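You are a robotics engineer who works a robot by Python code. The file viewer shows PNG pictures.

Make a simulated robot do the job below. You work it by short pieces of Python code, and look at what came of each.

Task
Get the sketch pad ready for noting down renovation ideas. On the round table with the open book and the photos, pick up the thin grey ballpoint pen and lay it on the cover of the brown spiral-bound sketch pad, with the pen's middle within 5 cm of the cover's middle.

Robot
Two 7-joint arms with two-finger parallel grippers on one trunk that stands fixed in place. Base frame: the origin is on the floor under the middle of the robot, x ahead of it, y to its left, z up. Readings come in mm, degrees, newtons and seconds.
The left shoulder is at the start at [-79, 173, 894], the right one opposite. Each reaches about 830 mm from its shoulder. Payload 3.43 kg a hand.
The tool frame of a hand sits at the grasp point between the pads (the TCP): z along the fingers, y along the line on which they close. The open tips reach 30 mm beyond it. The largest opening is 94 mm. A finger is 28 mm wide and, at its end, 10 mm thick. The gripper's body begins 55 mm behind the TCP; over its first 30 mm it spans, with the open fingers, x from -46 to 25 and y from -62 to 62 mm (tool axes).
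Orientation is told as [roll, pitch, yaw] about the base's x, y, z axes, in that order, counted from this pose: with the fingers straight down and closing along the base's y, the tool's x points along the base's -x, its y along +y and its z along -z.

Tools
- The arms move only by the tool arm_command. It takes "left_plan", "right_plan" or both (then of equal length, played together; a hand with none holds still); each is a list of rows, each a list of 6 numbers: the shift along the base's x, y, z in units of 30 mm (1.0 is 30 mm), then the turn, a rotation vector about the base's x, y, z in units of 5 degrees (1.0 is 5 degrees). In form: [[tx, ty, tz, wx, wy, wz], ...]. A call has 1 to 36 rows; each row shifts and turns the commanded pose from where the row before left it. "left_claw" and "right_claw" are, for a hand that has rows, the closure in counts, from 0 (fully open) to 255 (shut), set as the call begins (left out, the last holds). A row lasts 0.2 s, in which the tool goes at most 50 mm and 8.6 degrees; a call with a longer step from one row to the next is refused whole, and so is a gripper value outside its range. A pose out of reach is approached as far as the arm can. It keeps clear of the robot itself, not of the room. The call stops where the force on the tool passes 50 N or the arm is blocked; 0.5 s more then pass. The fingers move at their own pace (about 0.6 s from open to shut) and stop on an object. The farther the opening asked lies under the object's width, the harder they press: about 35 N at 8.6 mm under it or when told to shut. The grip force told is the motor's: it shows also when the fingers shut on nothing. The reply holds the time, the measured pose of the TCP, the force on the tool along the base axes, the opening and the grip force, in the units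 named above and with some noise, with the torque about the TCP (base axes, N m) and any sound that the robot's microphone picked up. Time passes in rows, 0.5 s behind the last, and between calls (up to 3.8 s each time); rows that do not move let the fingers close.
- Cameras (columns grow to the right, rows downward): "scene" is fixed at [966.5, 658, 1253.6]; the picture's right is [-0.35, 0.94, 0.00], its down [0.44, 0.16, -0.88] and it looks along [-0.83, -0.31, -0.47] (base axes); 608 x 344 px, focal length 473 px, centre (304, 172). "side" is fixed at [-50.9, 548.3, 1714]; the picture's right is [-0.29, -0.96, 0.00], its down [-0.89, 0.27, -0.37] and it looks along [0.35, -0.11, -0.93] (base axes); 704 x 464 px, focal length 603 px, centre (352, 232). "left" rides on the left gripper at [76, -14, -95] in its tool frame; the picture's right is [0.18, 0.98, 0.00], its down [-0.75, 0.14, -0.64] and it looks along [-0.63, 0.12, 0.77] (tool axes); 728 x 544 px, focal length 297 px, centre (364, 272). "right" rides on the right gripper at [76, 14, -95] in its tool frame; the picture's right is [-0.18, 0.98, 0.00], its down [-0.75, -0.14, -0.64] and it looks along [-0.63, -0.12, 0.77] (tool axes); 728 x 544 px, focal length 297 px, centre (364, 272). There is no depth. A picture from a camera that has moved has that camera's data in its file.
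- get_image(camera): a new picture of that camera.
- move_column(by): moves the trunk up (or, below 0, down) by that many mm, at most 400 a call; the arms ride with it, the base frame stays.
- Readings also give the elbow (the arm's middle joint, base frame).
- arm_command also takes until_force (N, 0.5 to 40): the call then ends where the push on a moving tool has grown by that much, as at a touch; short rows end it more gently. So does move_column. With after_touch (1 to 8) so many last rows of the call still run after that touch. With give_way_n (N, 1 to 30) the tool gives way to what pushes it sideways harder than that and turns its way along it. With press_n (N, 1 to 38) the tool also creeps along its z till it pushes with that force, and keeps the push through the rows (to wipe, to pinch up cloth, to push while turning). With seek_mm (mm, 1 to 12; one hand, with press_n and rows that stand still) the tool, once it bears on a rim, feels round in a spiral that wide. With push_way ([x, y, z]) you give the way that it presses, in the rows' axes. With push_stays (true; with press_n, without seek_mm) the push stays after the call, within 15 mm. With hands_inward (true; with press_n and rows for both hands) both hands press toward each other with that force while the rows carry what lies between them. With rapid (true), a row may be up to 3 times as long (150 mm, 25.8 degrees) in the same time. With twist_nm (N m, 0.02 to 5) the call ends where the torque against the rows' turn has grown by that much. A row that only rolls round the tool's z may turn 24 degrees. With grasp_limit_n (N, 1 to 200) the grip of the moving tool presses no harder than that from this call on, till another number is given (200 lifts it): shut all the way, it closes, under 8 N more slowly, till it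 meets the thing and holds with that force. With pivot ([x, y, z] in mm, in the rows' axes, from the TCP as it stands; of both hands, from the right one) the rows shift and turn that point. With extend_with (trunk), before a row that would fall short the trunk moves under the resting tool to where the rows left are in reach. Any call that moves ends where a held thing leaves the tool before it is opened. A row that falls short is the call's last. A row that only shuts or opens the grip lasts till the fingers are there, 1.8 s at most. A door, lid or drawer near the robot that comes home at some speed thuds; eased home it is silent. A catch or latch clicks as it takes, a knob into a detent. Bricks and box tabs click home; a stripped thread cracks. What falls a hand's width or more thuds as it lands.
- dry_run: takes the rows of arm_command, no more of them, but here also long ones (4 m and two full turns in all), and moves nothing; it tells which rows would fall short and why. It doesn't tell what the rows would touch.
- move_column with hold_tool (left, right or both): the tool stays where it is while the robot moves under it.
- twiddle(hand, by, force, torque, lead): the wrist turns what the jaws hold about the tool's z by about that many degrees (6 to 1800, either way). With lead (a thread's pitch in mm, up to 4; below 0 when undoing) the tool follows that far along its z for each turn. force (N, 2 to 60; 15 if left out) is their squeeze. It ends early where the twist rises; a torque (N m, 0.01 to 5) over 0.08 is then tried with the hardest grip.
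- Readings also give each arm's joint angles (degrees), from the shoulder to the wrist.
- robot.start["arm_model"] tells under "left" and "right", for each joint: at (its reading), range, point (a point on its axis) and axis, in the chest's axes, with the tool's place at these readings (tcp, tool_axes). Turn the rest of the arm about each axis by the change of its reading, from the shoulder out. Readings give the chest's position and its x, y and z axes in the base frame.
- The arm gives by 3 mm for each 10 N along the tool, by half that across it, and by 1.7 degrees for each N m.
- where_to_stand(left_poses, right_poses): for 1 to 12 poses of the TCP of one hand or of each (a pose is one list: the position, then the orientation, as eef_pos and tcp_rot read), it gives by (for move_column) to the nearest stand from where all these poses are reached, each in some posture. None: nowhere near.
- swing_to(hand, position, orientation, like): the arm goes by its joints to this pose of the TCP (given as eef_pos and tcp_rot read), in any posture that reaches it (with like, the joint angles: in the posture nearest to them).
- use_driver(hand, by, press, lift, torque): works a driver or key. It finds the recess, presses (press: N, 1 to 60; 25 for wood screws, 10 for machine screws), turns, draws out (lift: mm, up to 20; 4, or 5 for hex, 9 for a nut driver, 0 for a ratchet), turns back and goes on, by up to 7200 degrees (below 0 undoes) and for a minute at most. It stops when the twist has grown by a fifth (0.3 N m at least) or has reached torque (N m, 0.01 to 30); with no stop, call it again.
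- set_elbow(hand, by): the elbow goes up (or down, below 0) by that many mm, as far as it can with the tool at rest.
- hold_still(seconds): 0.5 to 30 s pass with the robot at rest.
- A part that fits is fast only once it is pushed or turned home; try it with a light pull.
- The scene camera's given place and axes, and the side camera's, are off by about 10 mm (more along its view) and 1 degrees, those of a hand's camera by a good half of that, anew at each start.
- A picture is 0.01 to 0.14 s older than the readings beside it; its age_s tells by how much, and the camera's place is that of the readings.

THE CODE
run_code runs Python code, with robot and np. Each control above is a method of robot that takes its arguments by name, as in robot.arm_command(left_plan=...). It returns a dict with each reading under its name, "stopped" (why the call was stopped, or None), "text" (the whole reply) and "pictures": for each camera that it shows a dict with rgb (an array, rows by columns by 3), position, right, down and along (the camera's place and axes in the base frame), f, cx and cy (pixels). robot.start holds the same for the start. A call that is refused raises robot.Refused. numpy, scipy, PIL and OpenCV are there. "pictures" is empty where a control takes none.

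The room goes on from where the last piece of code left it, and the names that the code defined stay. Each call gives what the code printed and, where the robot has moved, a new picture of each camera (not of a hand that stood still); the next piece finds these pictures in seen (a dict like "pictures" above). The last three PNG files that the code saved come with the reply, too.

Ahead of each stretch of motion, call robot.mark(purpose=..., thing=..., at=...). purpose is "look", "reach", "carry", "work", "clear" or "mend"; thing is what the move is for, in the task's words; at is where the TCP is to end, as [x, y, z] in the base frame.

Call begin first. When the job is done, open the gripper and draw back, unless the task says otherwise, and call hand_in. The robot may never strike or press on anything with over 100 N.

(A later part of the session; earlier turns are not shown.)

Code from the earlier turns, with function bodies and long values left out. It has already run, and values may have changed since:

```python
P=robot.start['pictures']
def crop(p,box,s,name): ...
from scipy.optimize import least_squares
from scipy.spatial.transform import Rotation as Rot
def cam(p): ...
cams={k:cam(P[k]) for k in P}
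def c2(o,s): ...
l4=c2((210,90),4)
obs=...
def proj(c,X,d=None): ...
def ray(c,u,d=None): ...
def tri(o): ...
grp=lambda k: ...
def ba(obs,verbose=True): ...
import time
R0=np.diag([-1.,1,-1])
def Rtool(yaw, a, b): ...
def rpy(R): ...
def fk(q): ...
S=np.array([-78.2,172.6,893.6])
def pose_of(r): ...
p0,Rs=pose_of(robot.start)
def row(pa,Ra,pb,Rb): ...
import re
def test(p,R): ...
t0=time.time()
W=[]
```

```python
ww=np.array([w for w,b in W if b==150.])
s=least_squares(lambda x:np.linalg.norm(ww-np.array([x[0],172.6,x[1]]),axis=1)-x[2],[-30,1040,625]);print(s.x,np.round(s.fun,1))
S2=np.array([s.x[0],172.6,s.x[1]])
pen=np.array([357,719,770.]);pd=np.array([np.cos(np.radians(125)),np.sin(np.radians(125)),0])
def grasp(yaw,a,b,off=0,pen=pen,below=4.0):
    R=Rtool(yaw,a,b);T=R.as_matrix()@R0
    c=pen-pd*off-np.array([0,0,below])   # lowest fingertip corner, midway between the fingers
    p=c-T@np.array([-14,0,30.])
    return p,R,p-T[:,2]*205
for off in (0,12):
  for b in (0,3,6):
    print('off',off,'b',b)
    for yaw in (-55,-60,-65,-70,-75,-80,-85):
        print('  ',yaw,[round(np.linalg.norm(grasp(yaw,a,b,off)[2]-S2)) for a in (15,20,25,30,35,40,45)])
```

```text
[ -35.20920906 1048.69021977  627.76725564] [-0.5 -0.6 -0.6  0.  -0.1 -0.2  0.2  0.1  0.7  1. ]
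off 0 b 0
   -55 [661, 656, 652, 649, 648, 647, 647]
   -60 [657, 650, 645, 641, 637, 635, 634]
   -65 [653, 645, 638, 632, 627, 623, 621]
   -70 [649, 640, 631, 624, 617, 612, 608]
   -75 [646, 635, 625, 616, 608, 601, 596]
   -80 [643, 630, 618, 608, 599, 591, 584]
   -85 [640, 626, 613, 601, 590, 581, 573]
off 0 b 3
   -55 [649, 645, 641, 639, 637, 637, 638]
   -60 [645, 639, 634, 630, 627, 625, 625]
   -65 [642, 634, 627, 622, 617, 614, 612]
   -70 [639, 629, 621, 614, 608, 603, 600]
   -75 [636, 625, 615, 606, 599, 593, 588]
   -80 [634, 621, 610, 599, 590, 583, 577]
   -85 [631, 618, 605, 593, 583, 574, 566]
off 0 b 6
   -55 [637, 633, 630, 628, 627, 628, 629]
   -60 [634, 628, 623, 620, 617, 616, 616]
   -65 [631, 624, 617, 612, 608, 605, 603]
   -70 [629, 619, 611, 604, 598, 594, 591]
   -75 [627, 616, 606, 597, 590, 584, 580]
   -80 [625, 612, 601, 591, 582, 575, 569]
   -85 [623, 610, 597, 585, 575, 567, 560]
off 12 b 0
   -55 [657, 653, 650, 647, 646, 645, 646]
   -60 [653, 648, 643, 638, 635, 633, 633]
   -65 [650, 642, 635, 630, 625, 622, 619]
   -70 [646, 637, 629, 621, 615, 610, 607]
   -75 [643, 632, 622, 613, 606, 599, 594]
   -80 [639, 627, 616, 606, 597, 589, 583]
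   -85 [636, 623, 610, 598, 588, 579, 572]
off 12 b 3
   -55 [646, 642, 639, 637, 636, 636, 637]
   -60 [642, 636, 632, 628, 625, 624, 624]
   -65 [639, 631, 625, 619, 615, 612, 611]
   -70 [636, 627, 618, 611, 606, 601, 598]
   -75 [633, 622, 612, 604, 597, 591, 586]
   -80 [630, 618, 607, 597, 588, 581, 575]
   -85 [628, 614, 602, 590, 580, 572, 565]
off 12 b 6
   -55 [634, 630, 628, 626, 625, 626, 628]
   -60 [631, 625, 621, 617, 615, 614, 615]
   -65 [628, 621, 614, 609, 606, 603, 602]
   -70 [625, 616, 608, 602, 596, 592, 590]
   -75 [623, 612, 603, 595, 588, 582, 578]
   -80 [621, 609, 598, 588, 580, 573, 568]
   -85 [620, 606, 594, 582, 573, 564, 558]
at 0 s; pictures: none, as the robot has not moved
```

```python
pg,Rg,wg=grasp(-69,35,3,3)
robot.mark(purpose='reach',thing='thin grey ballpoint pen',at=[float(v) for v in np.round(pg)])
r=robot.move_column(by=150,hold_tool='left');print(r['text'])
def shoulder(r): return np.array(r['chest position'])+np.array(r['chest axes']).T@np.array([30,173.4,0])
print(shoulder(r),np.linalg.norm(wg-shoulder(r)))
p1,R1=pose_of(r)
Tg=Rg.as_matrix()@R0
pre=pg-Tg[:,2]*25+np.array([0,0,30])
print(pg,pre,rpy(Rg))
print(robot.dry_run(left_plan=[row(p1,R1,pre,Rg),row(pre,Rg,pg,Rg)])['text'])
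```

```text
t: 3.0
left_eef_pos: [37.5, 526.2, 1034.7]
left_tcp_rot: [0.0, -0.1, 0.0]
left_contact_force: [-0.6, 0.8, 0.1]
left_ft_torque: [-0.01, -0.01, -0.01]
left_grip_width: 93.8
left_finger_force: 0.1
left_joint angles: [50.7, -13.1, -22.6, 111.2, -6.0, 60.3, -72.6]
left_elbow: [-41.7, 261.3, 1360.4]
right_eef_pos: [363.2, 20.3, 1151.2]
right_tcp_rot: [0.0, 0.0, 0.0]
right_contact_force: [0.1, 0.4, -0.7]
right_ft_torque: [0.02, 0.01, -0.03]
right_grip_width: 94.1
right_finger_force: 0.1
right_joint angles: [-39.0, 26.0, 0.7, 73.5, -19.2, 89.3, 40.4]
right_elbow: [126.7, -164.5, 1326.0]
trunk travel left (down, up): [-319.0, 16.0]
chest position: [-64.4, 0.2, 1048.7]
chest axes: [[0.9954, 0.0, -0.096], [0.0, 1.0, 0.0], [0.096, 0.0, 0.9954]]
[ -34.538  173.6   1045.82 ] 607.4852176346403
[359.18440535 710.57305513 798.55994792] [363.32260001 696.80197103 849.01068355] [  3.66068507  34.94503684 -66.90127623]
every row is in reach
at 3 s; pictures: scene, right, side
```

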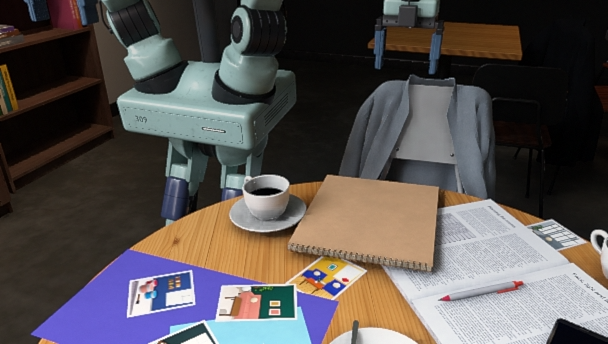

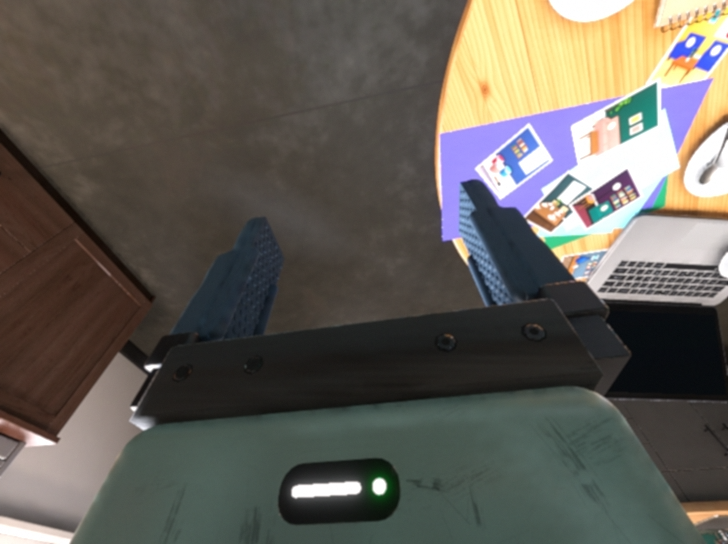

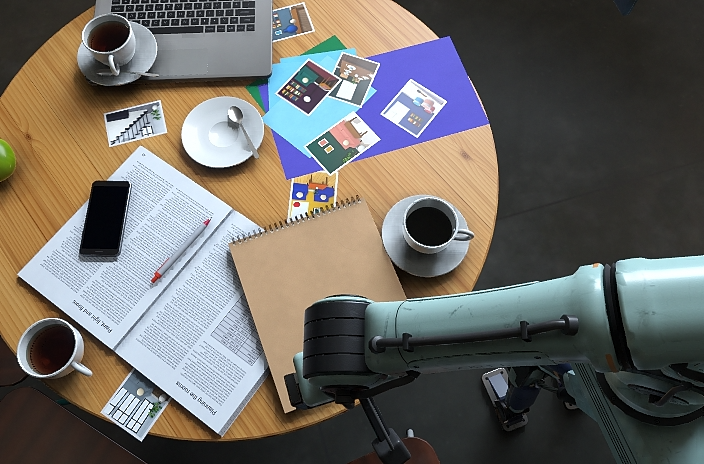

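```python
from math import comb
def path(ctrl,Ra,Rb,n,r0=0.,r1=1.):
    ctrl=[np.array(c,float) for c in ctrl];k=len(ctrl)-1
    ts=np.linspace(0,1,400);B=np.array([sum(comb(k,i)*t**i*(1-t)**(k-i)*ctrl[i] for i in range(k+1)) for t in ts])
    L=np.r_[0,np.cumsum(np.linalg.norm(np.diff(B,axis=0),axis=1))];L/=L[-1]
    rv=(Rb*Ra.inv()).as_rotvec();ps=[]
    for j in range(n+1):
        t=j/n;s=t*t*(3-2*t)
        p=np.array([np.interp(s,L,B[:,i]) for i in range(3)])
        f=np.clip((t-r0)/(r1-r0),0,1);f=f*f*(3-2*f)
        ps.append((p,Rot.from_rotvec(rv*f)*Ra))
    rows=[row(*ps[j],*ps[j+1]) for j in range(n)]
    return rows,ps
def check(rows,ps,Sx):
    a=np.array(rows)
    print('max step',round(np.linalg.norm(a[:,:3],axis=1).max()*30,1),round(np.linalg.norm(a[:,3:],axis=1).max()*5,1),'wrist',[round(np.linalg.norm(p-(R.as_matrix()@R0)[:,2]*205-Sx)) for p,R in ps])
    t=robot.dry_run(left_plan=rows)['text'];print(t);return t.startswith('every')
rows,ps=path([p1,pre+np.array([-35,-55,110]),pre],R1,Rg,17)
if check(rows,ps,shoulder(r)):
    robot.mark(purpose='reach',thing='thin grey ballpoint pen',at=[float(v) for v in np.round(pre)])
    r=robot.arm_command(left_plan=rows,left_claw=157);print(r['text'])
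```

```text
max step 37.3 6.7 wrist [409, 410, 413, 418, 426, 437, 450, 467, 485, 504, 523, 542, 559, 573, 584, 591, 595, 596]
every row is in reach
t: 7.0
left_eef_pos: [364.5, 696.6, 851.8]
left_tcp_rot: [3.3, 34.9, -67.2]
left_contact_force: [0.1, -0.7, 1.3]
left_ft_torque: [0.02, -0.01, 0.03]
left_grip_width: 36.4
left_finger_force: 0.1
left_joint angles: [37.6, 52.8, -9.4, 46.5, -43.7, 54.3, -88.8]
left_elbow: [193.3, 394.2, 1119.0]
right_eef_pos: [363.0, 19.4, 1153.0]
right_tcp_rot: [0.0, 0.0, 0.0]
right_contact_force: [-0.8, 0.6, -0.1]
right_ft_torque: [-0.02, 0.04, 0.03]
right_grip_width: 94.1
right_finger_force: 0.1
right_joint angles: [-39.1, 26.1, 0.7, 73.3, -19.2, 89.4, 40.4]
right_elbow: [128.3, -163.4, 1328.0]
left joints allow a turn about the tool's z of: [90.0, -290.0]
trunk travel left (down, up): [-319.0, 16.0]
chest position: [-64.0, 0.2, 1048.8]
chest axes: [[0.9954, 0.0, -0.0962], [0.0, 1.0, 0.0], [0.0962, 0.0, 0.9954]]
at 7 s; pictures: scene, left, side
```

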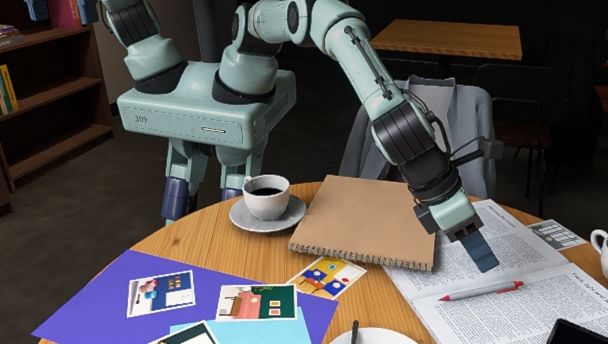

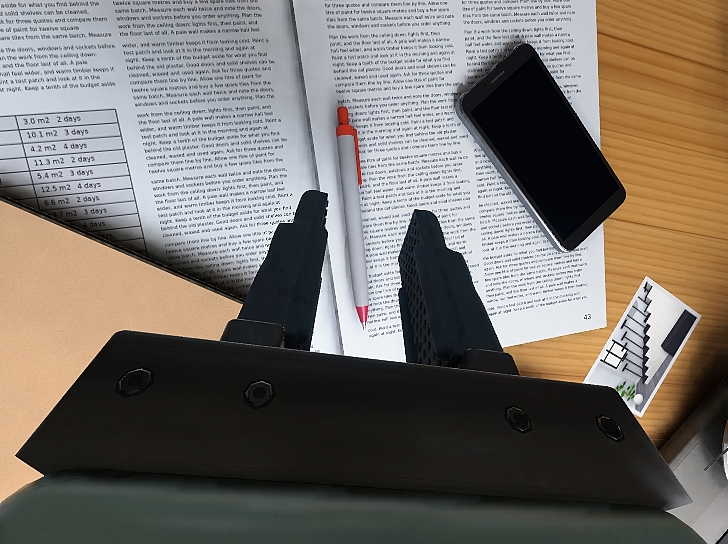

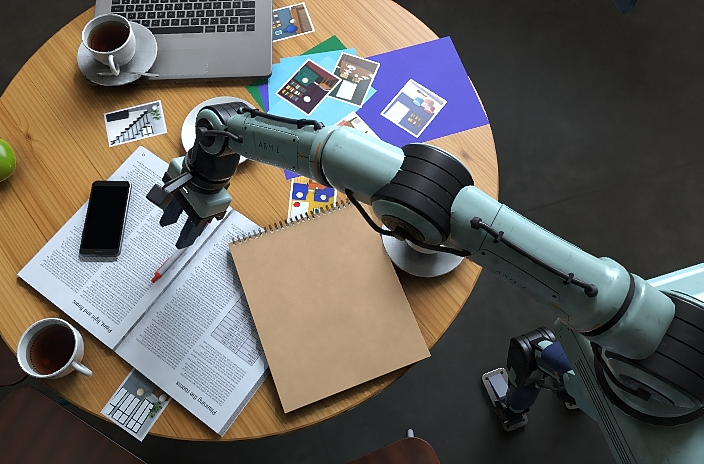

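```python
P2=dict(seen);cams['left2']=cam(P2['left']);print(cams['left2'])
crop(P2['left'],(270,90,460,350),5,'a.png')
crop(P2['scene'],(425,210,545,315),9,'b.png')
crop(P2['side'],(130,180,250,300),8,'c.png')
g=robot.get_image(camera='left');print(g['text']);print(g.keys())
```

```text
{'pos': array([344.9, 697. , 973.5]), 'R': array([[ 0.8582,  0.4904,  0.1516],
       [ 0.4798, -0.8714,  0.1022],
       [ 0.1823, -0.0149, -0.9832]]), 'f': 297.2, 'cx': 364.0, 'cy': 272.0}
taken
dict_keys(['stopped', 'text', 'taken', 'pictures'])
at 7 s; pictures: a.png, b.png, c.png
```

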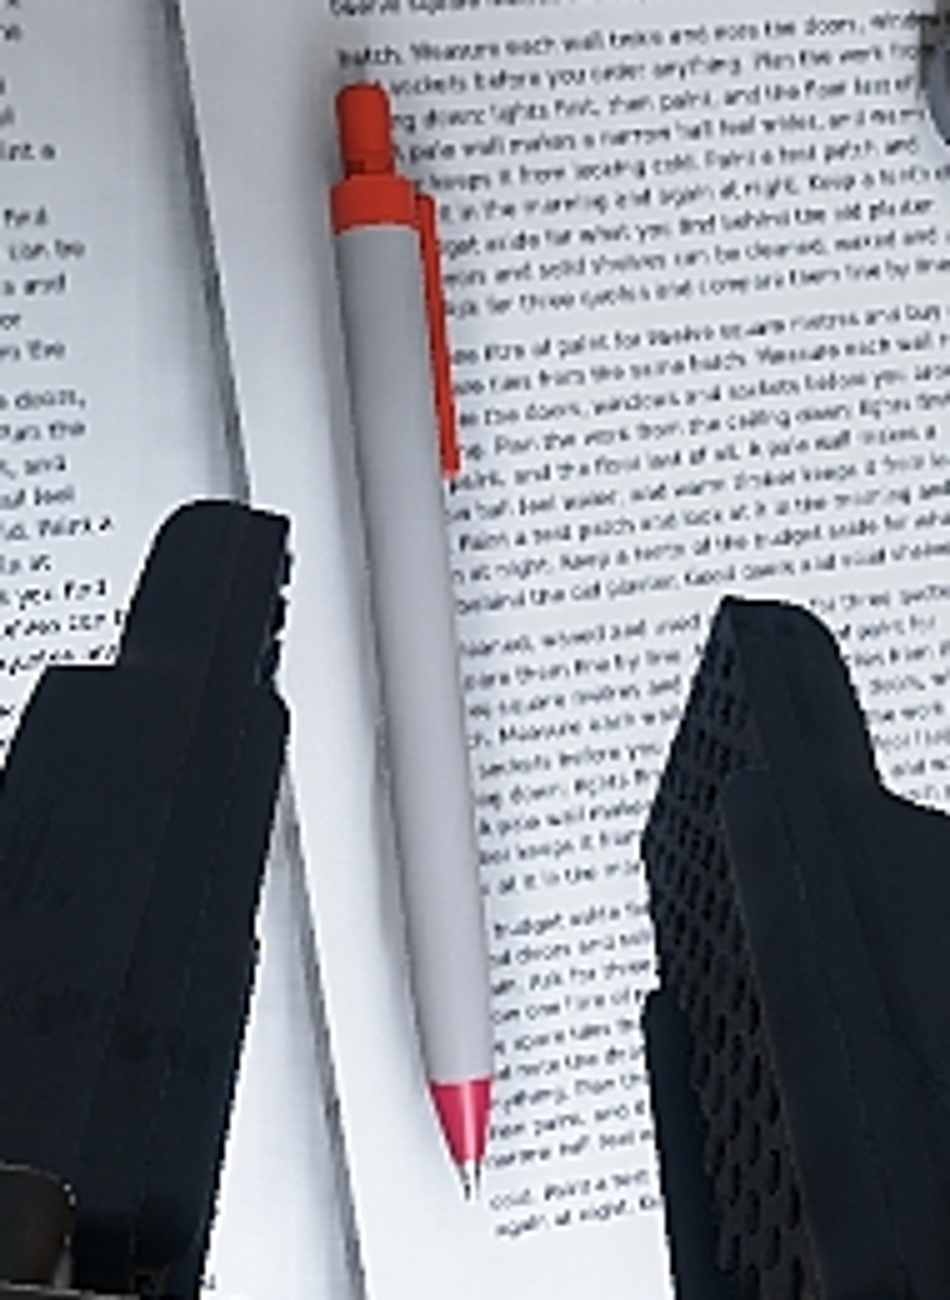

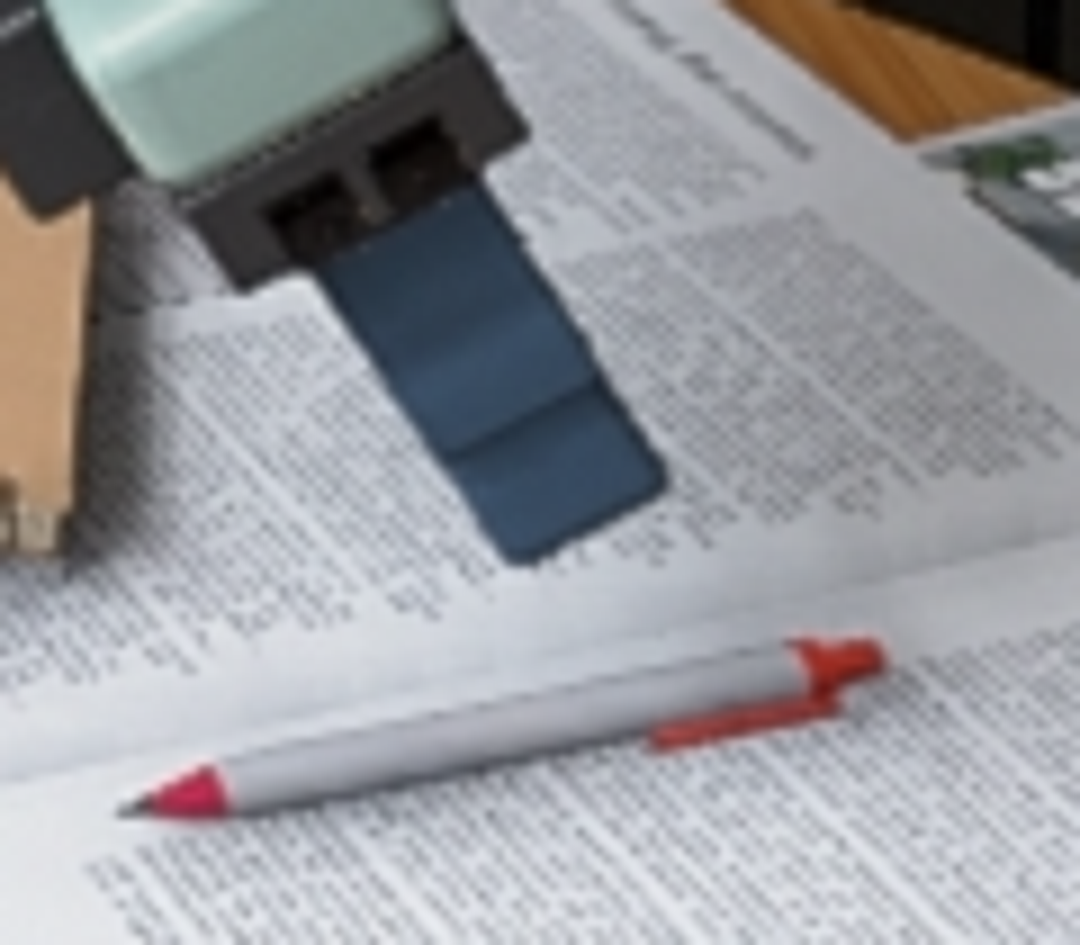

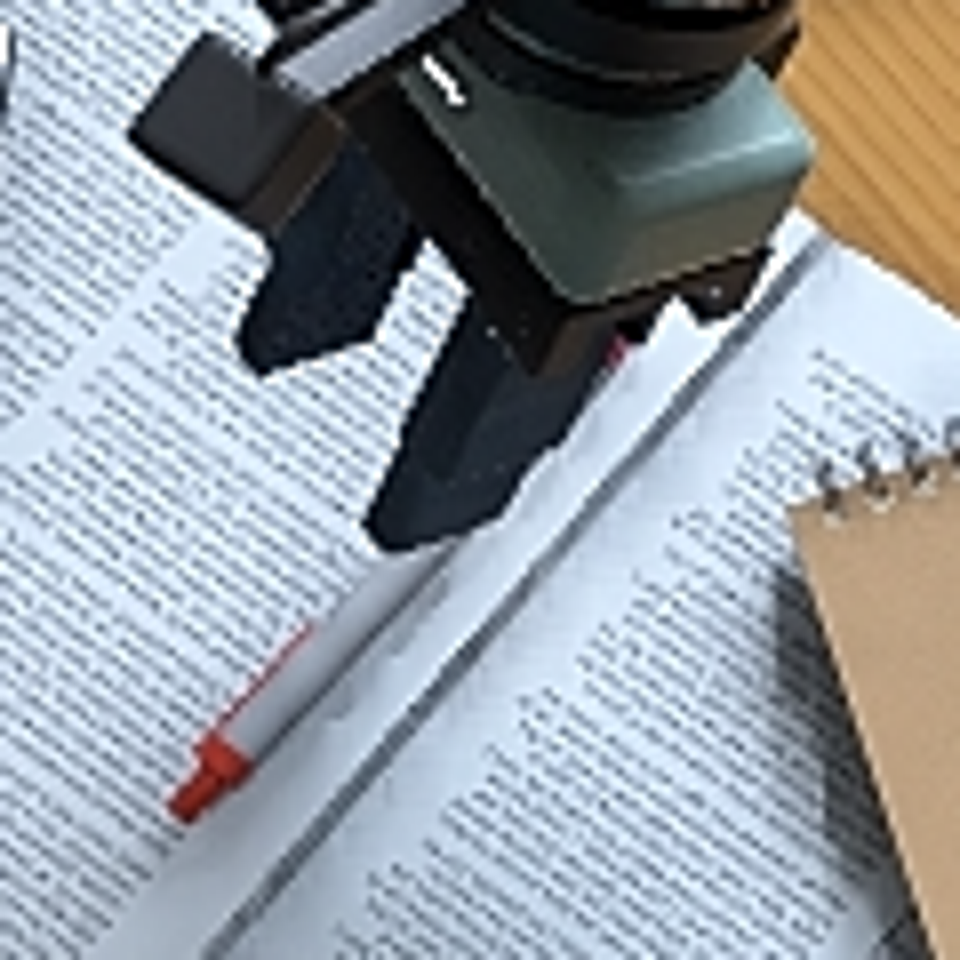

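```python
l5=c2((270,90),5);c9=c2((425,210),9);s8=c2((130,180),8)
obs['tip']['left2']=l5(471,1200);obs['j1']['left2']=l5(461,1082);obs['j2']['left2']=l5(378,232);obs['btn']['left2']=l5(361,86)
obs['D']['side']=(430.5,355.5)
obs['c43']={'left2':(606.5,326.5),'side':(141,146)}
p2,R2=pose_of(r);T2=R2.as_matrix()@R0;Ts=Rs.as_matrix()@R0
known=[('left2',p2,T2,(1,18.2),l5(724,597)),('left2',p2,T2,(-1,18.2),l5(641,845)),('left2',p2,T2,(1,-18.2),l5(290,517)),
('left',p0,Ts,(1,-46.9),l4(190,362)),('left',p0,Ts,(-1,-46.9),l4(200,585)),('left',p0,Ts,(1,46.9),l4(1068,522)),('left',p0,Ts,(-1,46.9),l4(975,708)),
('scene',p2,T2,(-1.05,24),c9(512,570)),('scene',p2,T2,(1.05,24),c9(672,480)),
('side',p2,T2,(1,18.2),s8(262,378)),('side',p2,T2,(-1,18.2),s8(376,338))]
print(T2.T@(cams['left2']['pos']-p2),Ts.T@(cams['left']['pos']-p0))
def ba2():
    names=list(obs); G=['side','scene','left']
    x0=np.concatenate([np.zeros(18)]+[tri(obs[n]) for n in names]+[[13.5]])
    def res(x):
        rr=[(x[-1]-13.5)/0.7]
        for i,g in enumerate(G):
            s=0.55 if g=='left' else 1
            rr+=list(x[6*i:6*i+3]/(s*np.array([6,6,10])))+list(x[6*i+3:6*i+6]/(s*np.radians(.6)))
        for j,n in enumerate(names):
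            for k,u in obs[n].items():
                i=G.index(grp(k)); rr+=list((proj(cams[k],x[18+3*j:21+3*j],x[6*i:6*i+6])-u)/0.7)
        for k,p,T,(sx,y),u in known:
            i=G.index(grp(k)); rr+=list((proj(cams[k],p+T@np.array([sx*x[-1],y,30]),x[6*i:6*i+6])-u)/(1.5 if k.startswith('left') else 1))
        return np.array(rr)
    s=least_squares(res,x0);sd=np.sqrt(np.diag(np.linalg.inv(s.jac.T@s.jac)))
    D={g:s.x[6*i:6*i+6] for i,g in enumerate(G)};X={n:s.x[18+3*j:21+3*j] for j,n in enumerate(names)}
    print('cost',s.cost,s.x[-1],np.round(s.fun[-2*len(known):],1))
    for g in G: print(g,np.round(D[g][:3],1),np.round(np.degrees(D[g][3:]),2))
    for j,n in enumerate(names): print(n,np.round(X[n],1),np.round(sd[18+3*j:21+3*j],1),{k:np.round(proj(cams[k],X[n],D[grp(k)])-u,1).tolist() for k,u in obs[n].items()})
    return X,D
X,D=ba2()
padc=(X['A']+X['B']+X['C']+X['D'])/4
n=np.cross(X['A']-X['D'],X['C']-X['B']);n/=np.linalg.norm(n)*np.sign(n[2]);print('pad',padc,n,np.degrees(np.arccos(n[2])),np.degrees(np.arctan2(-n[1],-n[0])))
d=X['btn']-X['tip'];print('pen',np.linalg.norm(d),np.degrees(np.arctan2(d[1],d[0])),(X['btn']+X['tip'])/2,(X['j1']+X['j2'])/2)
print('dia',17/297.2*(cams['left2']['R'][2]@((X['j1']+X['j2'])/2-cams['left2']['pos'])))
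```

```text
[ 76.16188396 -12.40049534 -96.12910665] [ 74.63390535 -15.4        -95.23040572]
cost 38.66508694139274 13.510281425498166 [-3.4 -0.2 -2.9 -0.5 -1.9  0.5  2.4  0.2  1.9  0.4  2.7 -0.5  2.3 -0.
 -0.3 -0.9  0.3 -0.5  0.2  1.   0.5  1.4]
side [-1.4  3.4  0.9] [-0.01 -0.01  0.17]
scene [ 1.7 -4.4 -1.4] [-0.1   0.11 -0.15]
left [-1.8 -2.7 12.4] [ 0.1  -0.36  0.1 ]
A [340.4 642.4 779.4] [1.  0.8 1.4] {'side': [-0.0, 0.1], 'scene': [-0.1, 0.0], 'left': [0.0, 0.1]}
B [359.5 403.8 774.2] [1.7 1.1 2. ] {'side': [-0.6, -0.4], 'scene': [-0.0, -0.2], 'left': [-0.3, -0.6]}
C [ 54.5 622.  764.7] [0.9 1.2 2.2] {'side': [0.2, -0.1], 'scene': [-0.2, 0.1], 'left': [0.3, 0.0]}
D [ 72.4 381.3 758.4] [1.2 1.5 2.9] {'scene': [-0.0, 0.1], 'left': [0.0, 0.3], 'side': [0.3, 0.5]}
tip [401.5 661.  765.1] [0.6 0.5 1.4] {'side': [0.5, -0.4], 'scene': [1.1, 0.5], 'left': [-0.8, 0.7], 'left2': [-0.4, -0.1]}
j1 [392.2 674.8 766.2] [0.6 0.5 1.4] {'side': [-0.5, 0.2], 'scene': [-0.5, 0.0], 'left': [0.5, -0.0], 'left2': [0.0, 0.1]}
j2 [328.4 764.5 766.2] [0.5 0.7 1.4] {'side': [0.3, -0.3], 'scene': [-0.4, 0.4], 'left': [0.7, 0.3], 'left2': [-0.1, -0.1]}
btn [318.  778.7 765.5] [0.6 0.8 1.5] {'side': [-0.4, -0.2], 'scene': [0.1, 0.1], 'left2': [-0.2, 0.1]}
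bk [ 57.1 727.  758.3] [1.  1.5 2. ] {'left': [-0.1, -0.0], 'scene': [0.2, -0.1]}
sp [408.1 622.8 758.4] [1.1 0.8 1.5] {'side': [-0.6, -0.4], 'scene': [-0.2, -0.3], 'left': [-0.2, -0.7]}
c43 [578.5 753.4 760.4] [4.6 1.4 4.3] {'left2': [0.1, -0.2], 'side': [0.5, -0.2]}
pad [206.69791363 512.37282834 769.19347674] [-0.05111447 -0.02810324  0.99829731] 3.344006329485202 28.80243332865156
pen 144.31573738566448 125.38039182286683 [359.7609911  719.84361897 765.33716967] [360.33213247 719.62674201 766.1949652 ]
dia 11.800382374278989
at 7 s; pictures: none, as the robot has not moved
```

```python
known=[(k,p,T,(sx,y+np.sign(y)*1.3),u) for k,p,T,(sx,y),u in known]
X,D=ba2()
padc=(X['A']+X['B']+X['C']+X['D'])/4
npad=np.cross(X['A']-X['D'],X['C']-X['B']);npad/=np.linalg.norm(npad)*np.sign(npad[2]);print('pad',padc,npad)
penc=(X['j1']+X['j2'])/2;print(penc)
for yaw,a,b in [(-69,35,3),(-68,35,3),(-67,35,3),(-68,35,2),(-69,35,2),(-66,35,4)]:
    pg,Rg,wg=grasp(yaw,a,b,0,penc,5.5);print(yaw,a,b,np.round(pg,1),round(np.linalg.norm(wg-shoulder(r)),1))
```

```text
cost 32.80275051053788 13.760820333182501 [-2.3  0.1 -1.9 -0.4 -3.4  0.4  2.   0.2  1.5  0.3  2.6 -0.4  2.3 -0.1
 -0.3 -0.   0.6  0.2 -0.   0.7  0.4  1. ]
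side [-1.   2.9 -4.9] [-0.   -0.06  0.15]
scene [ 0.5 -3.3 -5.1] [-0.3   0.09 -0.19]
left [-1.5 -2.1  9. ] [ 0.04 -0.28  0.1 ]
A [340.3 642.2 780.3] [1.1 0.8 1.4] {'side': [-0.0, 0.1], 'scene': [-0.1, 0.0], 'left': [-0.0, 0.1]}
B [359.3 402.5 775.3] [1.8 1.1 2.1] {'side': [-0.7, -0.4], 'scene': [-0.1, -0.2], 'left': [-0.3, -0.6]}
C [ 52.9 621.8 766.3] [0.9 1.2 2.2] {'side': [0.1, -0.1], 'scene': [-0.3, 0.1], 'left': [0.3, 0.0]}
D [ 70.7 380.2 760.1] [1.2 1.5 2.9] {'scene': [0.0, 0.1], 'left': [-0.0, 0.3], 'side': [0.3, 0.5]}
tip [401.8 660.5 766. ] [0.6 0.5 1.4] {'side': [0.7, -0.5], 'scene': [0.9, 0.3], 'left': [-1.0, 0.8], 'left2': [-0.3, -0.4]}
j1 [392.4 674.3 767. ] [0.6 0.5 1.4] {'side': [-0.3, 0.1], 'scene': [-0.7, -0.1], 'left': [0.3, -0.0], 'left2': [0.1, -0.1]}
j2 [327.9 765.  767. ] [0.5 0.7 1.4] {'side': [0.2, -0.1], 'scene': [-0.3, 0.2], 'left': [0.8, 0.2], 'left2': [-0.0, 0.1]}
btn [317.3 779.4 766.3] [0.6 0.8 1.5] {'side': [-0.5, 0.1], 'scene': [0.3, -0.2], 'left2': [-0.1, 0.3]}
bk [ 55.6 727.3 759.6] [1.  1.5 2.1] {'left': [-0.1, -0.0], 'scene': [0.1, -0.0]}
sp [408.4 622.5 759.1] [1.1 0.8 1.5] {'side': [-0.6, -0.4], 'scene': [-0.2, -0.3], 'left': [-0.2, -0.7]}
c43 [578.  753.  763.6] [4.6 1.4 4.3] {'left2': [0.1, -0.2], 'side': [0.5, -0.2]}
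pad [205.79259264 511.70165106 770.4991455 ] [-0.0486088  -0.02665505  0.99846216]
[360.17520134 719.65500998 766.99862088]
-69 35 3 [360.6 713.7 794.1] 611.0
-68 35 3 [360.7 713.7 794.1] 612.9
-67 35 3 [360.8 713.7 794.1] 614.8
-68 35 2 [361.3 713.9 794.1] 616.1
-69 35 2 [361.2 713.9 794.1] 614.2
-66 35 4 [360.4 713.5 794. ] 613.5
at 7 s; pictures: none, as the robot has not moved
```

```python
pg,Rg2,wg=grasp(-68,35,3,0,penc,5.5)
top=pg+np.array([0,0,4.])
rows,ps=path([p2,top+np.array([0,0,25]),top],R2,Rg2,12)
for i in range(9):
    rows.append([0,0,-0.8/30,0,0,0]);ps.append((ps[-1][0]-np.array([0,0,.8]),Rg2))
if check(rows,ps,shoulder(r)):
    robot.mark(purpose='reach',thing='thin grey ballpoint pen',at=[float(v) for v in np.round(pg)])
    r=robot.arm_command(left_plan=rows,left_claw=184,until_force=2.5);print(r['stopped']);print(r['text'])
```

```text
max step 7.1 0.1 wrist [597, 598, 599, 600, 602, 604, 606, 608, 610, 611, 612, 612, 612, 612, 613, 613, 613, 613, 613, 613, 613, 613]
every row is in reach
stopped in row 21 (left hand): the force on the tool changed by as much as was asked; the commanded pose now lies on the row's line, as far along as the tool got
t: 12.0
left_eef_pos: [361.1, 714.1, 793.0]
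left_tcp_rot: [3.8, 35.0, -65.8]
left_contact_force: [0.2, -0.1, 0.7]
left_ft_torque: [0.01, 0.01, -0.01]
left_grip_width: 26.3
left_finger_force: 0.1
left_joint angles: [41.1, 63.4, -8.9, 35.0, -42.4, 53.7, -89.8]
left_elbow: [195.8, 401.6, 1060.6]
right_eef_pos: [362.9, 19.3, 1153.0]
right_tcp_rot: [0.0, 0.0, 0.0]
right_contact_force: [-0.4, 0.1, 0.7]
right_ft_torque: [0.0, -0.02, 0.0]
right_grip_width: 94.1
right_finger_force: 0.1
right_joint angles: [-39.1, 26.1, 0.7, 73.3, -19.2, 89.5, 40.4]
right_elbow: [128.3, -163.4, 1328.0]
left joints allow a turn about the tool's z of: [80.0, -280.0]
trunk travel left (down, up): [-319.0, 16.0]
chest position: [-64.1, 0.2, 1048.8]
chest axes: [[0.9954, 0.0, -0.0962], [0.0, 1.0, 0.0], [0.0962, 0.0, 0.9954]]
stopped in row 21 (left hand): the force on the tool changed by as much as was asked; the commanded pose now lies on the row's line, as far along as the tool got
at 12 s; pictures: scene, left, side
```

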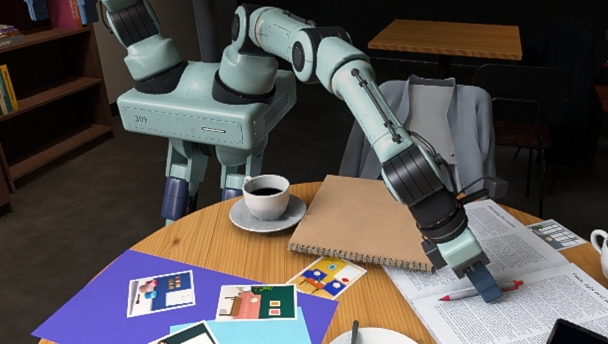

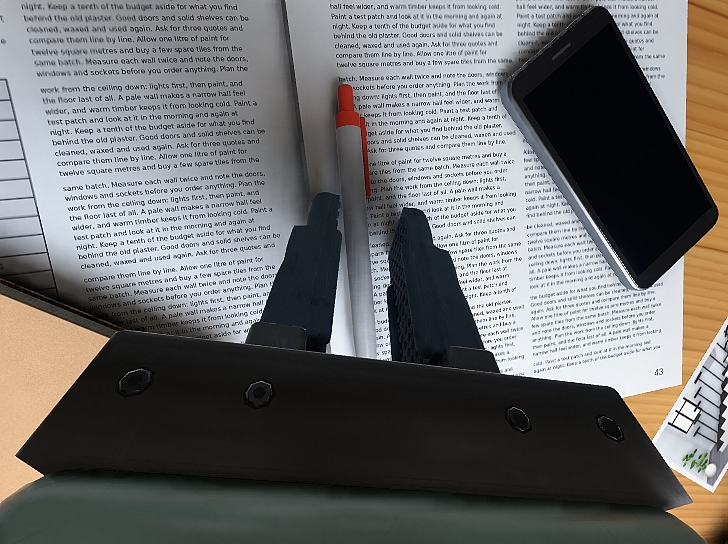

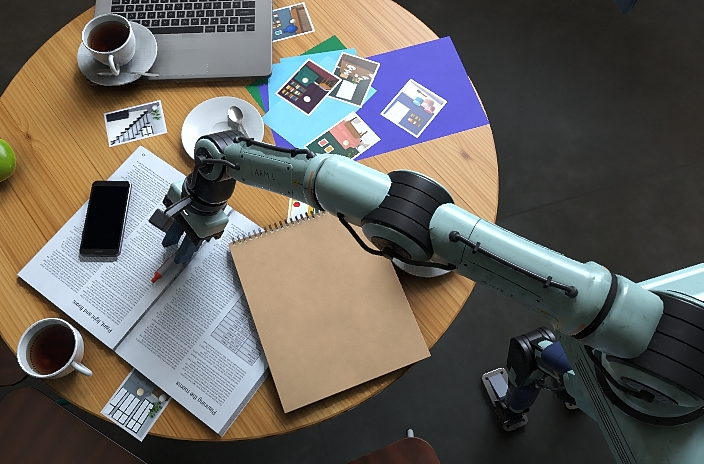

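```python
p3,R3=pose_of(r)
robot.mark(purpose='reach',thing='thin grey ballpoint pen',at=[float(v) for v in np.round(p3)])
r=robot.arm_command(left_plan=[[0,0,0,0,0,0]],left_claw=255,grasp_limit_n=15);print(r['stopped']);print(r['text'])
```

```text
None
t: 13.2
left_eef_pos: [361.1, 713.8, 792.8]
left_tcp_rot: [3.8, 34.9, -65.9]
left_contact_force: [1.1, 1.1, 0.5]
left_mean force: [0.05, 0.13, 0.3]
left_ft_torque: [0.02, 0.01, -0.01]
left_grip_width: 9.5
left_finger_force: 17.4
left_joint angles: [41.1, 63.4, -8.9, 35.2, -42.4, 53.7, -89.7]
left_elbow: [193.8, 406.1, 1061.3]
right_eef_pos: [363.0, 19.3, 1153.0]
right_tcp_rot: [0.0, 0.0, 0.0]
right_contact_force: [0.5, 0.3, -0.9]
right_mean force: [0.21, 0.28, 0.2]
right_ft_torque: [-0.02, 0.01, 0.0]
right_grip_width: 94.1
right_finger_force: 0.2
right_joint angles: [-39.1, 26.1, 0.7, 73.3, -19.2, 89.5, 40.4]
right_elbow: [128.3, -163.4, 1328.0]
left joints allow a turn about the tool's z of: [80.0, -280.0]
trunk travel left (down, up): [-319.0, 16.0]
chest position: [-64.1, 0.2, 1048.8]
chest axes: [[0.9954, 0.0, -0.0962], [0.0, 1.0, 0.0], [0.0962, 0.0, 0.9954]]
at 13 s; pictures: scene, left, side
```

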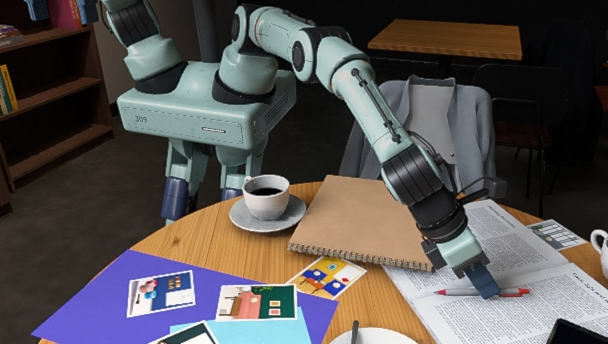

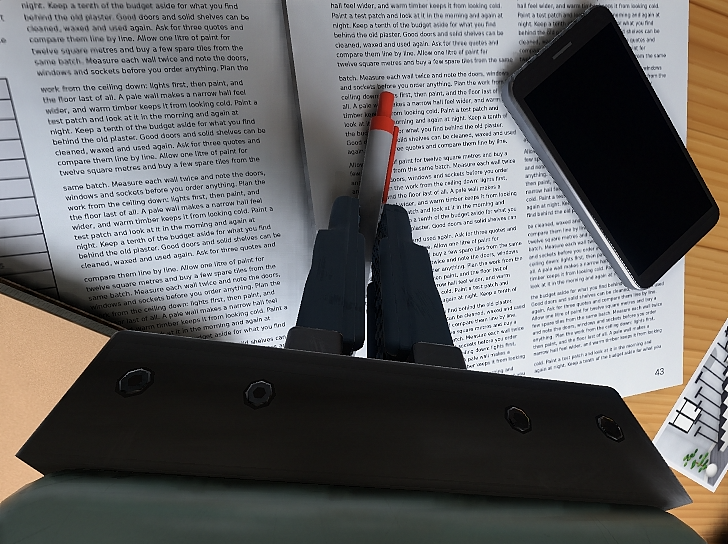

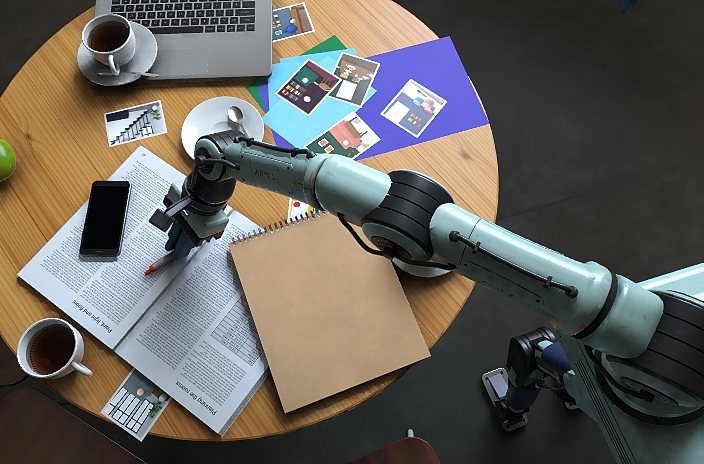

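```python
p4,R4=pose_of(r);T4=R4.as_matrix()@R0
pen_t=T4.T@(penc-np.array([0,0,.8])-p4);pen_t[1]=0;print(pen_t)
ax_t=np.array([np.cos(np.radians(35)),0,np.sin(np.radians(35))])
v=np.cross([0,0,1],npad);tilt=Rot.from_rotvec(v/np.linalg.norm(v)*np.arccos(npad[2]))
for th in (29,35,40):
    Rp=tilt*Rtool(th-180,35,0);Tp=Rp.as_matrix()@R0
    pp=padc+npad*5.6-Tp@pen_t
    over=pp+np.array([0,0,14.])
    rows,ps=path([p4,p4+np.array([0,0,95]),over+np.array([10,15,95]),over],R4,Rp,21,0.1,0.95)
    print(th,np.round(pp,1),np.round(rpy(Rp),1));check(rows+[row(over,Rp,pp-np.array([0,0,4]),Rp)],ps,shoulder(r))
for p,R in ps:
    T=R.as_matrix()@R0;pts=[p+T@(pen_t+s*72*ax_t) for s in (-1,0,1)]
    print([np.round(q).tolist() for q in pts],round(min((q-padc)@npad for q in pts)-5.6))
```

```text
[-10.52673334   0.          25.13848291]
29 [199.2 508.  802.4] [   0.    38.2 -151. ]
max step 23.2 6.9 wrist [613, 613, 611, 607, 596, 580, 558, 532, 503, 473, 443, 414, 387, 363, 343, 327, 315, 309, 306, 307, 307, 307]
every row is in reach
35 [199.5 507.5 802.4] [   0.4   38.2 -144.7]
max step 23.2 6.4 wrist [613, 613, 611, 607, 597, 581, 559, 534, 505, 476, 445, 416, 388, 363, 342, 325, 312, 304, 300, 300, 300, 300]
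every row is in reach
40 [199.8 507.1 802.4] [   0.8   38.1 -139.5]
max step 23.3 6.0 wrist [613, 613, 611, 607, 597, 581, 560, 535, 507, 478, 448, 418, 390, 365, 342, 324, 310, 301, 297, 296, 296, 296]
every row is in reach
[[387.0, 653.0, 766.0], [360.0, 720.0, 766.0], [333.0, 786.0, 766.0]] -23
[[387.0, 653.0, 768.0], [360.0, 720.0, 768.0], [333.0, 786.0, 768.0]] -21
[[387.0, 652.0, 775.0], [360.0, 719.0, 774.0], [333.0, 786.0, 774.0]] -15
[[385.0, 650.0, 784.0], [358.0, 717.0, 784.0], [332.0, 784.0, 784.0]] -6
[[379.0, 645.0, 795.0], [355.0, 713.0, 796.0], [331.0, 781.0, 796.0]] 6
[[370.0, 637.0, 807.0], [349.0, 705.0, 808.0], [329.0, 774.0, 808.0]] 19
[[358.0, 625.0, 819.0], [341.0, 695.0, 819.0], [325.0, 765.0, 820.0]] 31
[[342.0, 610.0, 828.0], [331.0, 681.0, 829.0], [320.0, 753.0, 830.0]] 42
[[324.0, 594.0, 836.0], [319.0, 666.0, 838.0], [315.0, 738.0, 839.0]] 51
[[304.0, 577.0, 842.0], [307.0, 649.0, 844.0], [309.0, 721.0, 846.0]] 59
[[283.0, 560.0, 846.0], [293.0, 631.0, 848.0], [303.0, 703.0, 850.0]] 64
[[262.0, 543.0, 848.0], [279.0, 613.0, 850.0], [297.0, 683.0, 853.0]] 67
[[241.0, 527.0, 847.0], [266.0, 595.0, 850.0], [290.0, 662.0, 853.0]] 69
[[221.0, 512.0, 845.0], [253.0, 577.0, 848.0], [284.0, 642.0, 851.0]] 68
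[[203.0, 499.0, 840.0], [240.0, 560.0, 843.0], [278.0, 622.0, 847.0]] 64
[[187.0, 487.0, 833.0], [229.0, 545.0, 837.0], [272.0, 603.0, 840.0]] 58
[[173.0, 478.0, 824.0], [220.0, 533.0, 828.0], [267.0, 587.0, 831.0]] 50
[[163.0, 472.0, 814.0], [213.0, 523.0, 817.0], [264.0, 574.0, 821.0]] 41
[[156.0, 468.0, 803.0], [209.0, 517.0, 807.0], [262.0, 565.0, 811.0]] 31
[[152.0, 467.0, 794.0], [207.0, 513.0, 798.0], [261.0, 560.0, 802.0]] 22
[[151.0, 466.0, 788.0], [206.0, 512.0, 792.0], [261.0, 558.0, 796.0]] 16
[[150.0, 465.0, 786.0], [206.0, 512.0, 790.0], [261.0, 558.0, 794.0]] 14
at 13 s; pictures: scene, side
```

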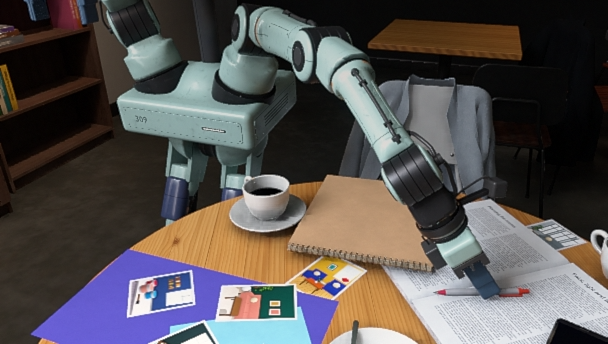

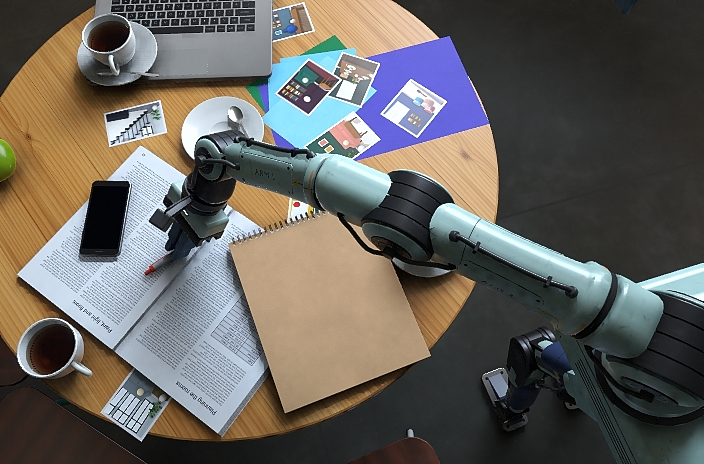

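```python
Cp=np.array(r['chest position']);CR=np.array(r['chest axes']).T
def fkb(q):
    t,R,pts=fk(q);return Cp+CR@t,CR@R,[Cp+CR@p for p in pts]
def sim(ps,q):
    q=np.array(q,float);out=[]
    for p,R in ps:
        T=R.as_matrix()@R0;q0=q.copy()
        def f(x):
            t,Rr,_=fkb(x);return np.r_[(t-p),200*Rot.from_matrix(Rr@T.T).as_rotvec(),0.05*(x-q0)]
        q=least_squares(f,q).x;out.append(np.r_[q,fkb(q)[2][3]])
    return np.array(out)
np.set_printoptions(suppress=True,linewidth=150)
for th in (29,212):
    Rp=tilt*Rtool(th-180,35,0);Tp=Rp.as_matrix()@R0
    pp=padc+npad*5.6-Tp@pen_t
    over=pp+np.array([0,0,14.])
    rows,ps=path([p4,p4+np.array([0,0,95]),over+np.array([10,15,85]),over],R4,Rp,22,0.08,0.98)
    print(th,np.round(pp,1),np.round(rpy(Rp),1));check(rows+[row(over,Rp,pp-np.array([0,0,4]),Rp)],ps,shoulder(r))
    print(np.round(sim(ps,r['left_joint angles'])[::2]))
for p,R in ps:
    T=R.as_matrix()@R0;pts=[p+T@(pen_t+s*72*ax_t) for s in (-1,0,1)]
    print([np.round(q).tolist() for q in pts],round(min((q-padc)@npad for q in pts)-5.6))
```

```text
29 [199.2 508.  802.4] [   0.    38.2 -151. ]
max step 21.8 6.3 wrist [613, 613, 611, 607, 597, 583, 563, 540, 513, 486, 457, 429, 403, 379, 357, 339, 324, 314, 308, 306, 306, 307, 307]
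every row is in reach
[[  41.   64.   -9.   35.  -42.   54.  -90.  194.  404. 1059.]
 [  41.   62.   -9.   36.  -42.   54.  -90.  193.  404. 1067.]
 [  40.   56.  -10.   47.  -44.   49.  -89.  189.  402. 1105.]
 [  37.   46.  -12.   64.  -49.   40.  -87.  176.  393. 1160.]
 [  34.   36.  -16.   82.  -58.   28.  -85.  157.  377. 1212.]
 [  27.   28.  -24.   99.  -76.   16.  -75.  138.  356. 1251.]
 [  39.   19.  -12.  113. -121.   14.  -46.   93.  361. 1277.]
 [  59.   15.    6.  123. -157.   17.  -26.   54.  369. 1289.]
 [  74.   14.   18.  131. -185.   20.  -13.   30.  376. 1291.]
 [  82.   16.   23.  134. -201.   24.   -9.   19.  388. 1284.]
 [  85.   19.   23.  135. -209.   27.  -10.   13.  402. 1271.]
 [  85.   21.   23.  134. -211.   27.  -11.   12.  408. 1265.]]
212 [209.1 513.9 803. ] [-0.2 31.8 31.9]
max step 21.1 7.6 wrist [613, 613, 612, 611, 610, 609, 606, 602, 597, 592, 586, 580, 573, 565, 556, 548, 539, 532, 527, 524, 523, 523, 523]
every row is in reach
[[  41.   64.   -9.   35.  -42.   54.  -90.  194.  404. 1059.]
 [  41.   62.   -9.   36.  -42.   54.  -90.  193.  404. 1067.]
 [  40.   60.   -9.   37.  -42.   57.  -88.  194.  402. 1080.]
 [  38.   56.  -11.   41.  -41.   62.  -81.  194.  397. 1103.]
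 [  36.   52.  -12.   47.  -38.   68.  -71.  193.  390. 1128.]
 [  34.   48.  -14.   53.  -35.   73.  -59.  189.  384. 1151.]
 [  33.   44.  -15.   60.  -30.   77.  -47.  182.  381. 1170.]
 [  33.   41.  -16.   67.  -24.   79.  -35.  173.  380. 1186.]
 [  34.   39.  -16.   74.  -18.   78.  -26.  165.  382. 1195.]
 [  36.   39.  -17.   78.  -12.   75.  -19.  159.  386. 1196.]
 [  37.   40.  -17.   79.   -9.   74.  -15.  158.  391. 1190.]
 [  38.   40.  -17.   79.   -8.   73.  -14.  159.  393. 1186.]]
[[387.0, 653.0, 766.0], [360.0, 720.0, 766.0], [333.0, 786.0, 766.0]] -23
[[387.0, 653.0, 768.0], [360.0, 720.0, 768.0], [333.0, 786.0, 768.0]] -22
[[387.0, 653.0, 773.0], [360.0, 719.0, 773.0], [333.0, 786.0, 773.0]] -16
[[387.0, 652.0, 782.0], [359.0, 718.0, 782.0], [331.0, 784.0, 782.0]] -8
[[387.0, 649.0, 792.0], [356.0, 714.0, 792.0], [325.0, 779.0, 792.0]] 3
[[386.0, 645.0, 804.0], [351.0, 708.0, 804.0], [316.0, 771.0, 803.0]] 15
[[383.0, 639.0, 815.0], [344.0, 699.0, 814.0], [304.0, 759.0, 814.0]] 26
[[380.0, 631.0, 825.0], [334.0, 687.0, 824.0], [289.0, 742.0, 823.0]] 37
[[374.0, 622.0, 834.0], [323.0, 673.0, 832.0], [272.0, 723.0, 831.0]] 46
[[368.0, 613.0, 840.0], [311.0, 657.0, 838.0], [254.0, 701.0, 837.0]] 53
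[[360.0, 604.0, 845.0], [298.0, 640.0, 843.0], [236.0, 677.0, 841.0]] 58
[[352.0, 595.0, 848.0], [285.0, 623.0, 846.0], [219.0, 651.0, 843.0]] 62
[[342.0, 586.0, 849.0], [272.0, 605.0, 846.0], [203.0, 625.0, 843.0]] 64
[[331.0, 578.0, 849.0], [259.0, 588.0, 845.0], [188.0, 598.0, 842.0]] 64
[[319.0, 571.0, 846.0], [247.0, 572.0, 842.0], [175.0, 572.0, 839.0]] 62
[[308.0, 564.0, 841.0], [236.0, 556.0, 838.0], [165.0, 548.0, 834.0]] 59
[[297.0, 558.0, 835.0], [226.0, 543.0, 831.0], [156.0, 527.0, 827.0]] 53
[[287.0, 554.0, 827.0], [218.0, 531.0, 823.0], [150.0, 508.0, 819.0]] 46
[[278.0, 551.0, 818.0], [212.0, 522.0, 814.0], [146.0, 494.0, 810.0]] 37
[[272.0, 550.0, 809.0], [209.0, 517.0, 805.0], [145.0, 484.0, 801.0]] 28
[[269.0, 550.0, 801.0], [207.0, 513.0, 797.0], [144.0, 477.0, 793.0]] 21
[[267.0, 550.0, 796.0], [206.0, 512.0, 792.0], [145.0, 474.0, 788.0]] 16
[[266.0, 550.0, 794.0], [206.0, 512.0, 790.0], [145.0, 473.0, 786.0]] 14
at 13 s; pictures: scene, side
```

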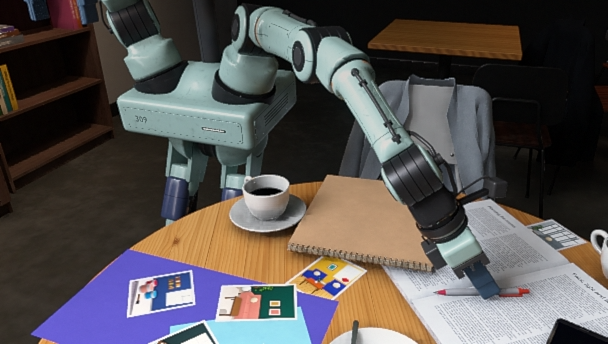

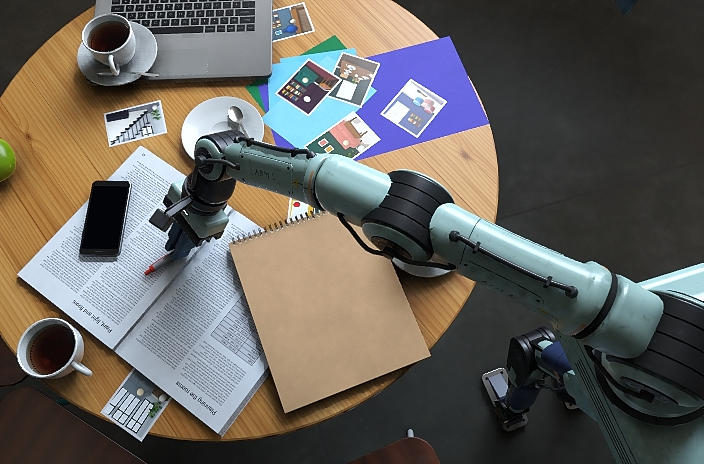

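```python
robot.mark(purpose='carry',thing='thin grey ballpoint pen',at=[float(v) for v in np.round(over)])
r=robot.arm_command(left_plan=rows);print(r['stopped']);print(r['text'])
```

```text
None
t: 18.1
left_eef_pos: [207.7, 513.1, 816.3]
left_tcp_rot: [0.2, 32.2, 32.2]
left_contact_force: [-0.1, 0.5, -0.2]
left_ft_torque: [-0.01, -0.03, 0.01]
left_grip_width: 9.5
left_finger_force: 17.1
left_joint angles: [37.8, 40.7, -16.9, 79.0, -7.8, 73.5, -13.9]
left_elbow: [160.1, 393.4, 1184.5]
right_eef_pos: [363.0, 19.3, 1153.0]
right_tcp_rot: [0.0, 0.0, 0.0]
right_contact_force: [-0.1, 0.5, 0.2]
right_ft_torque: [0.03, -0.01, 0.02]
right_grip_width: 94.1
right_finger_force: 0.0
right_joint angles: [-39.1, 26.1, 0.7, 73.3, -19.2, 89.5, 40.4]
right_elbow: [128.3, -163.4, 1328.0]
left joints allow a turn about the tool's z of: [180.0, -230.0]
trunk travel left (down, up): [-319.0, 16.0]
chest position: [-64.0, 0.2, 1048.8]
chest axes: [[0.9954, 0.0, -0.0962], [0.0, 1.0, 0.0], [0.0962, 0.0, 0.9954]]
at 18 s; pictures: scene, left, side
```

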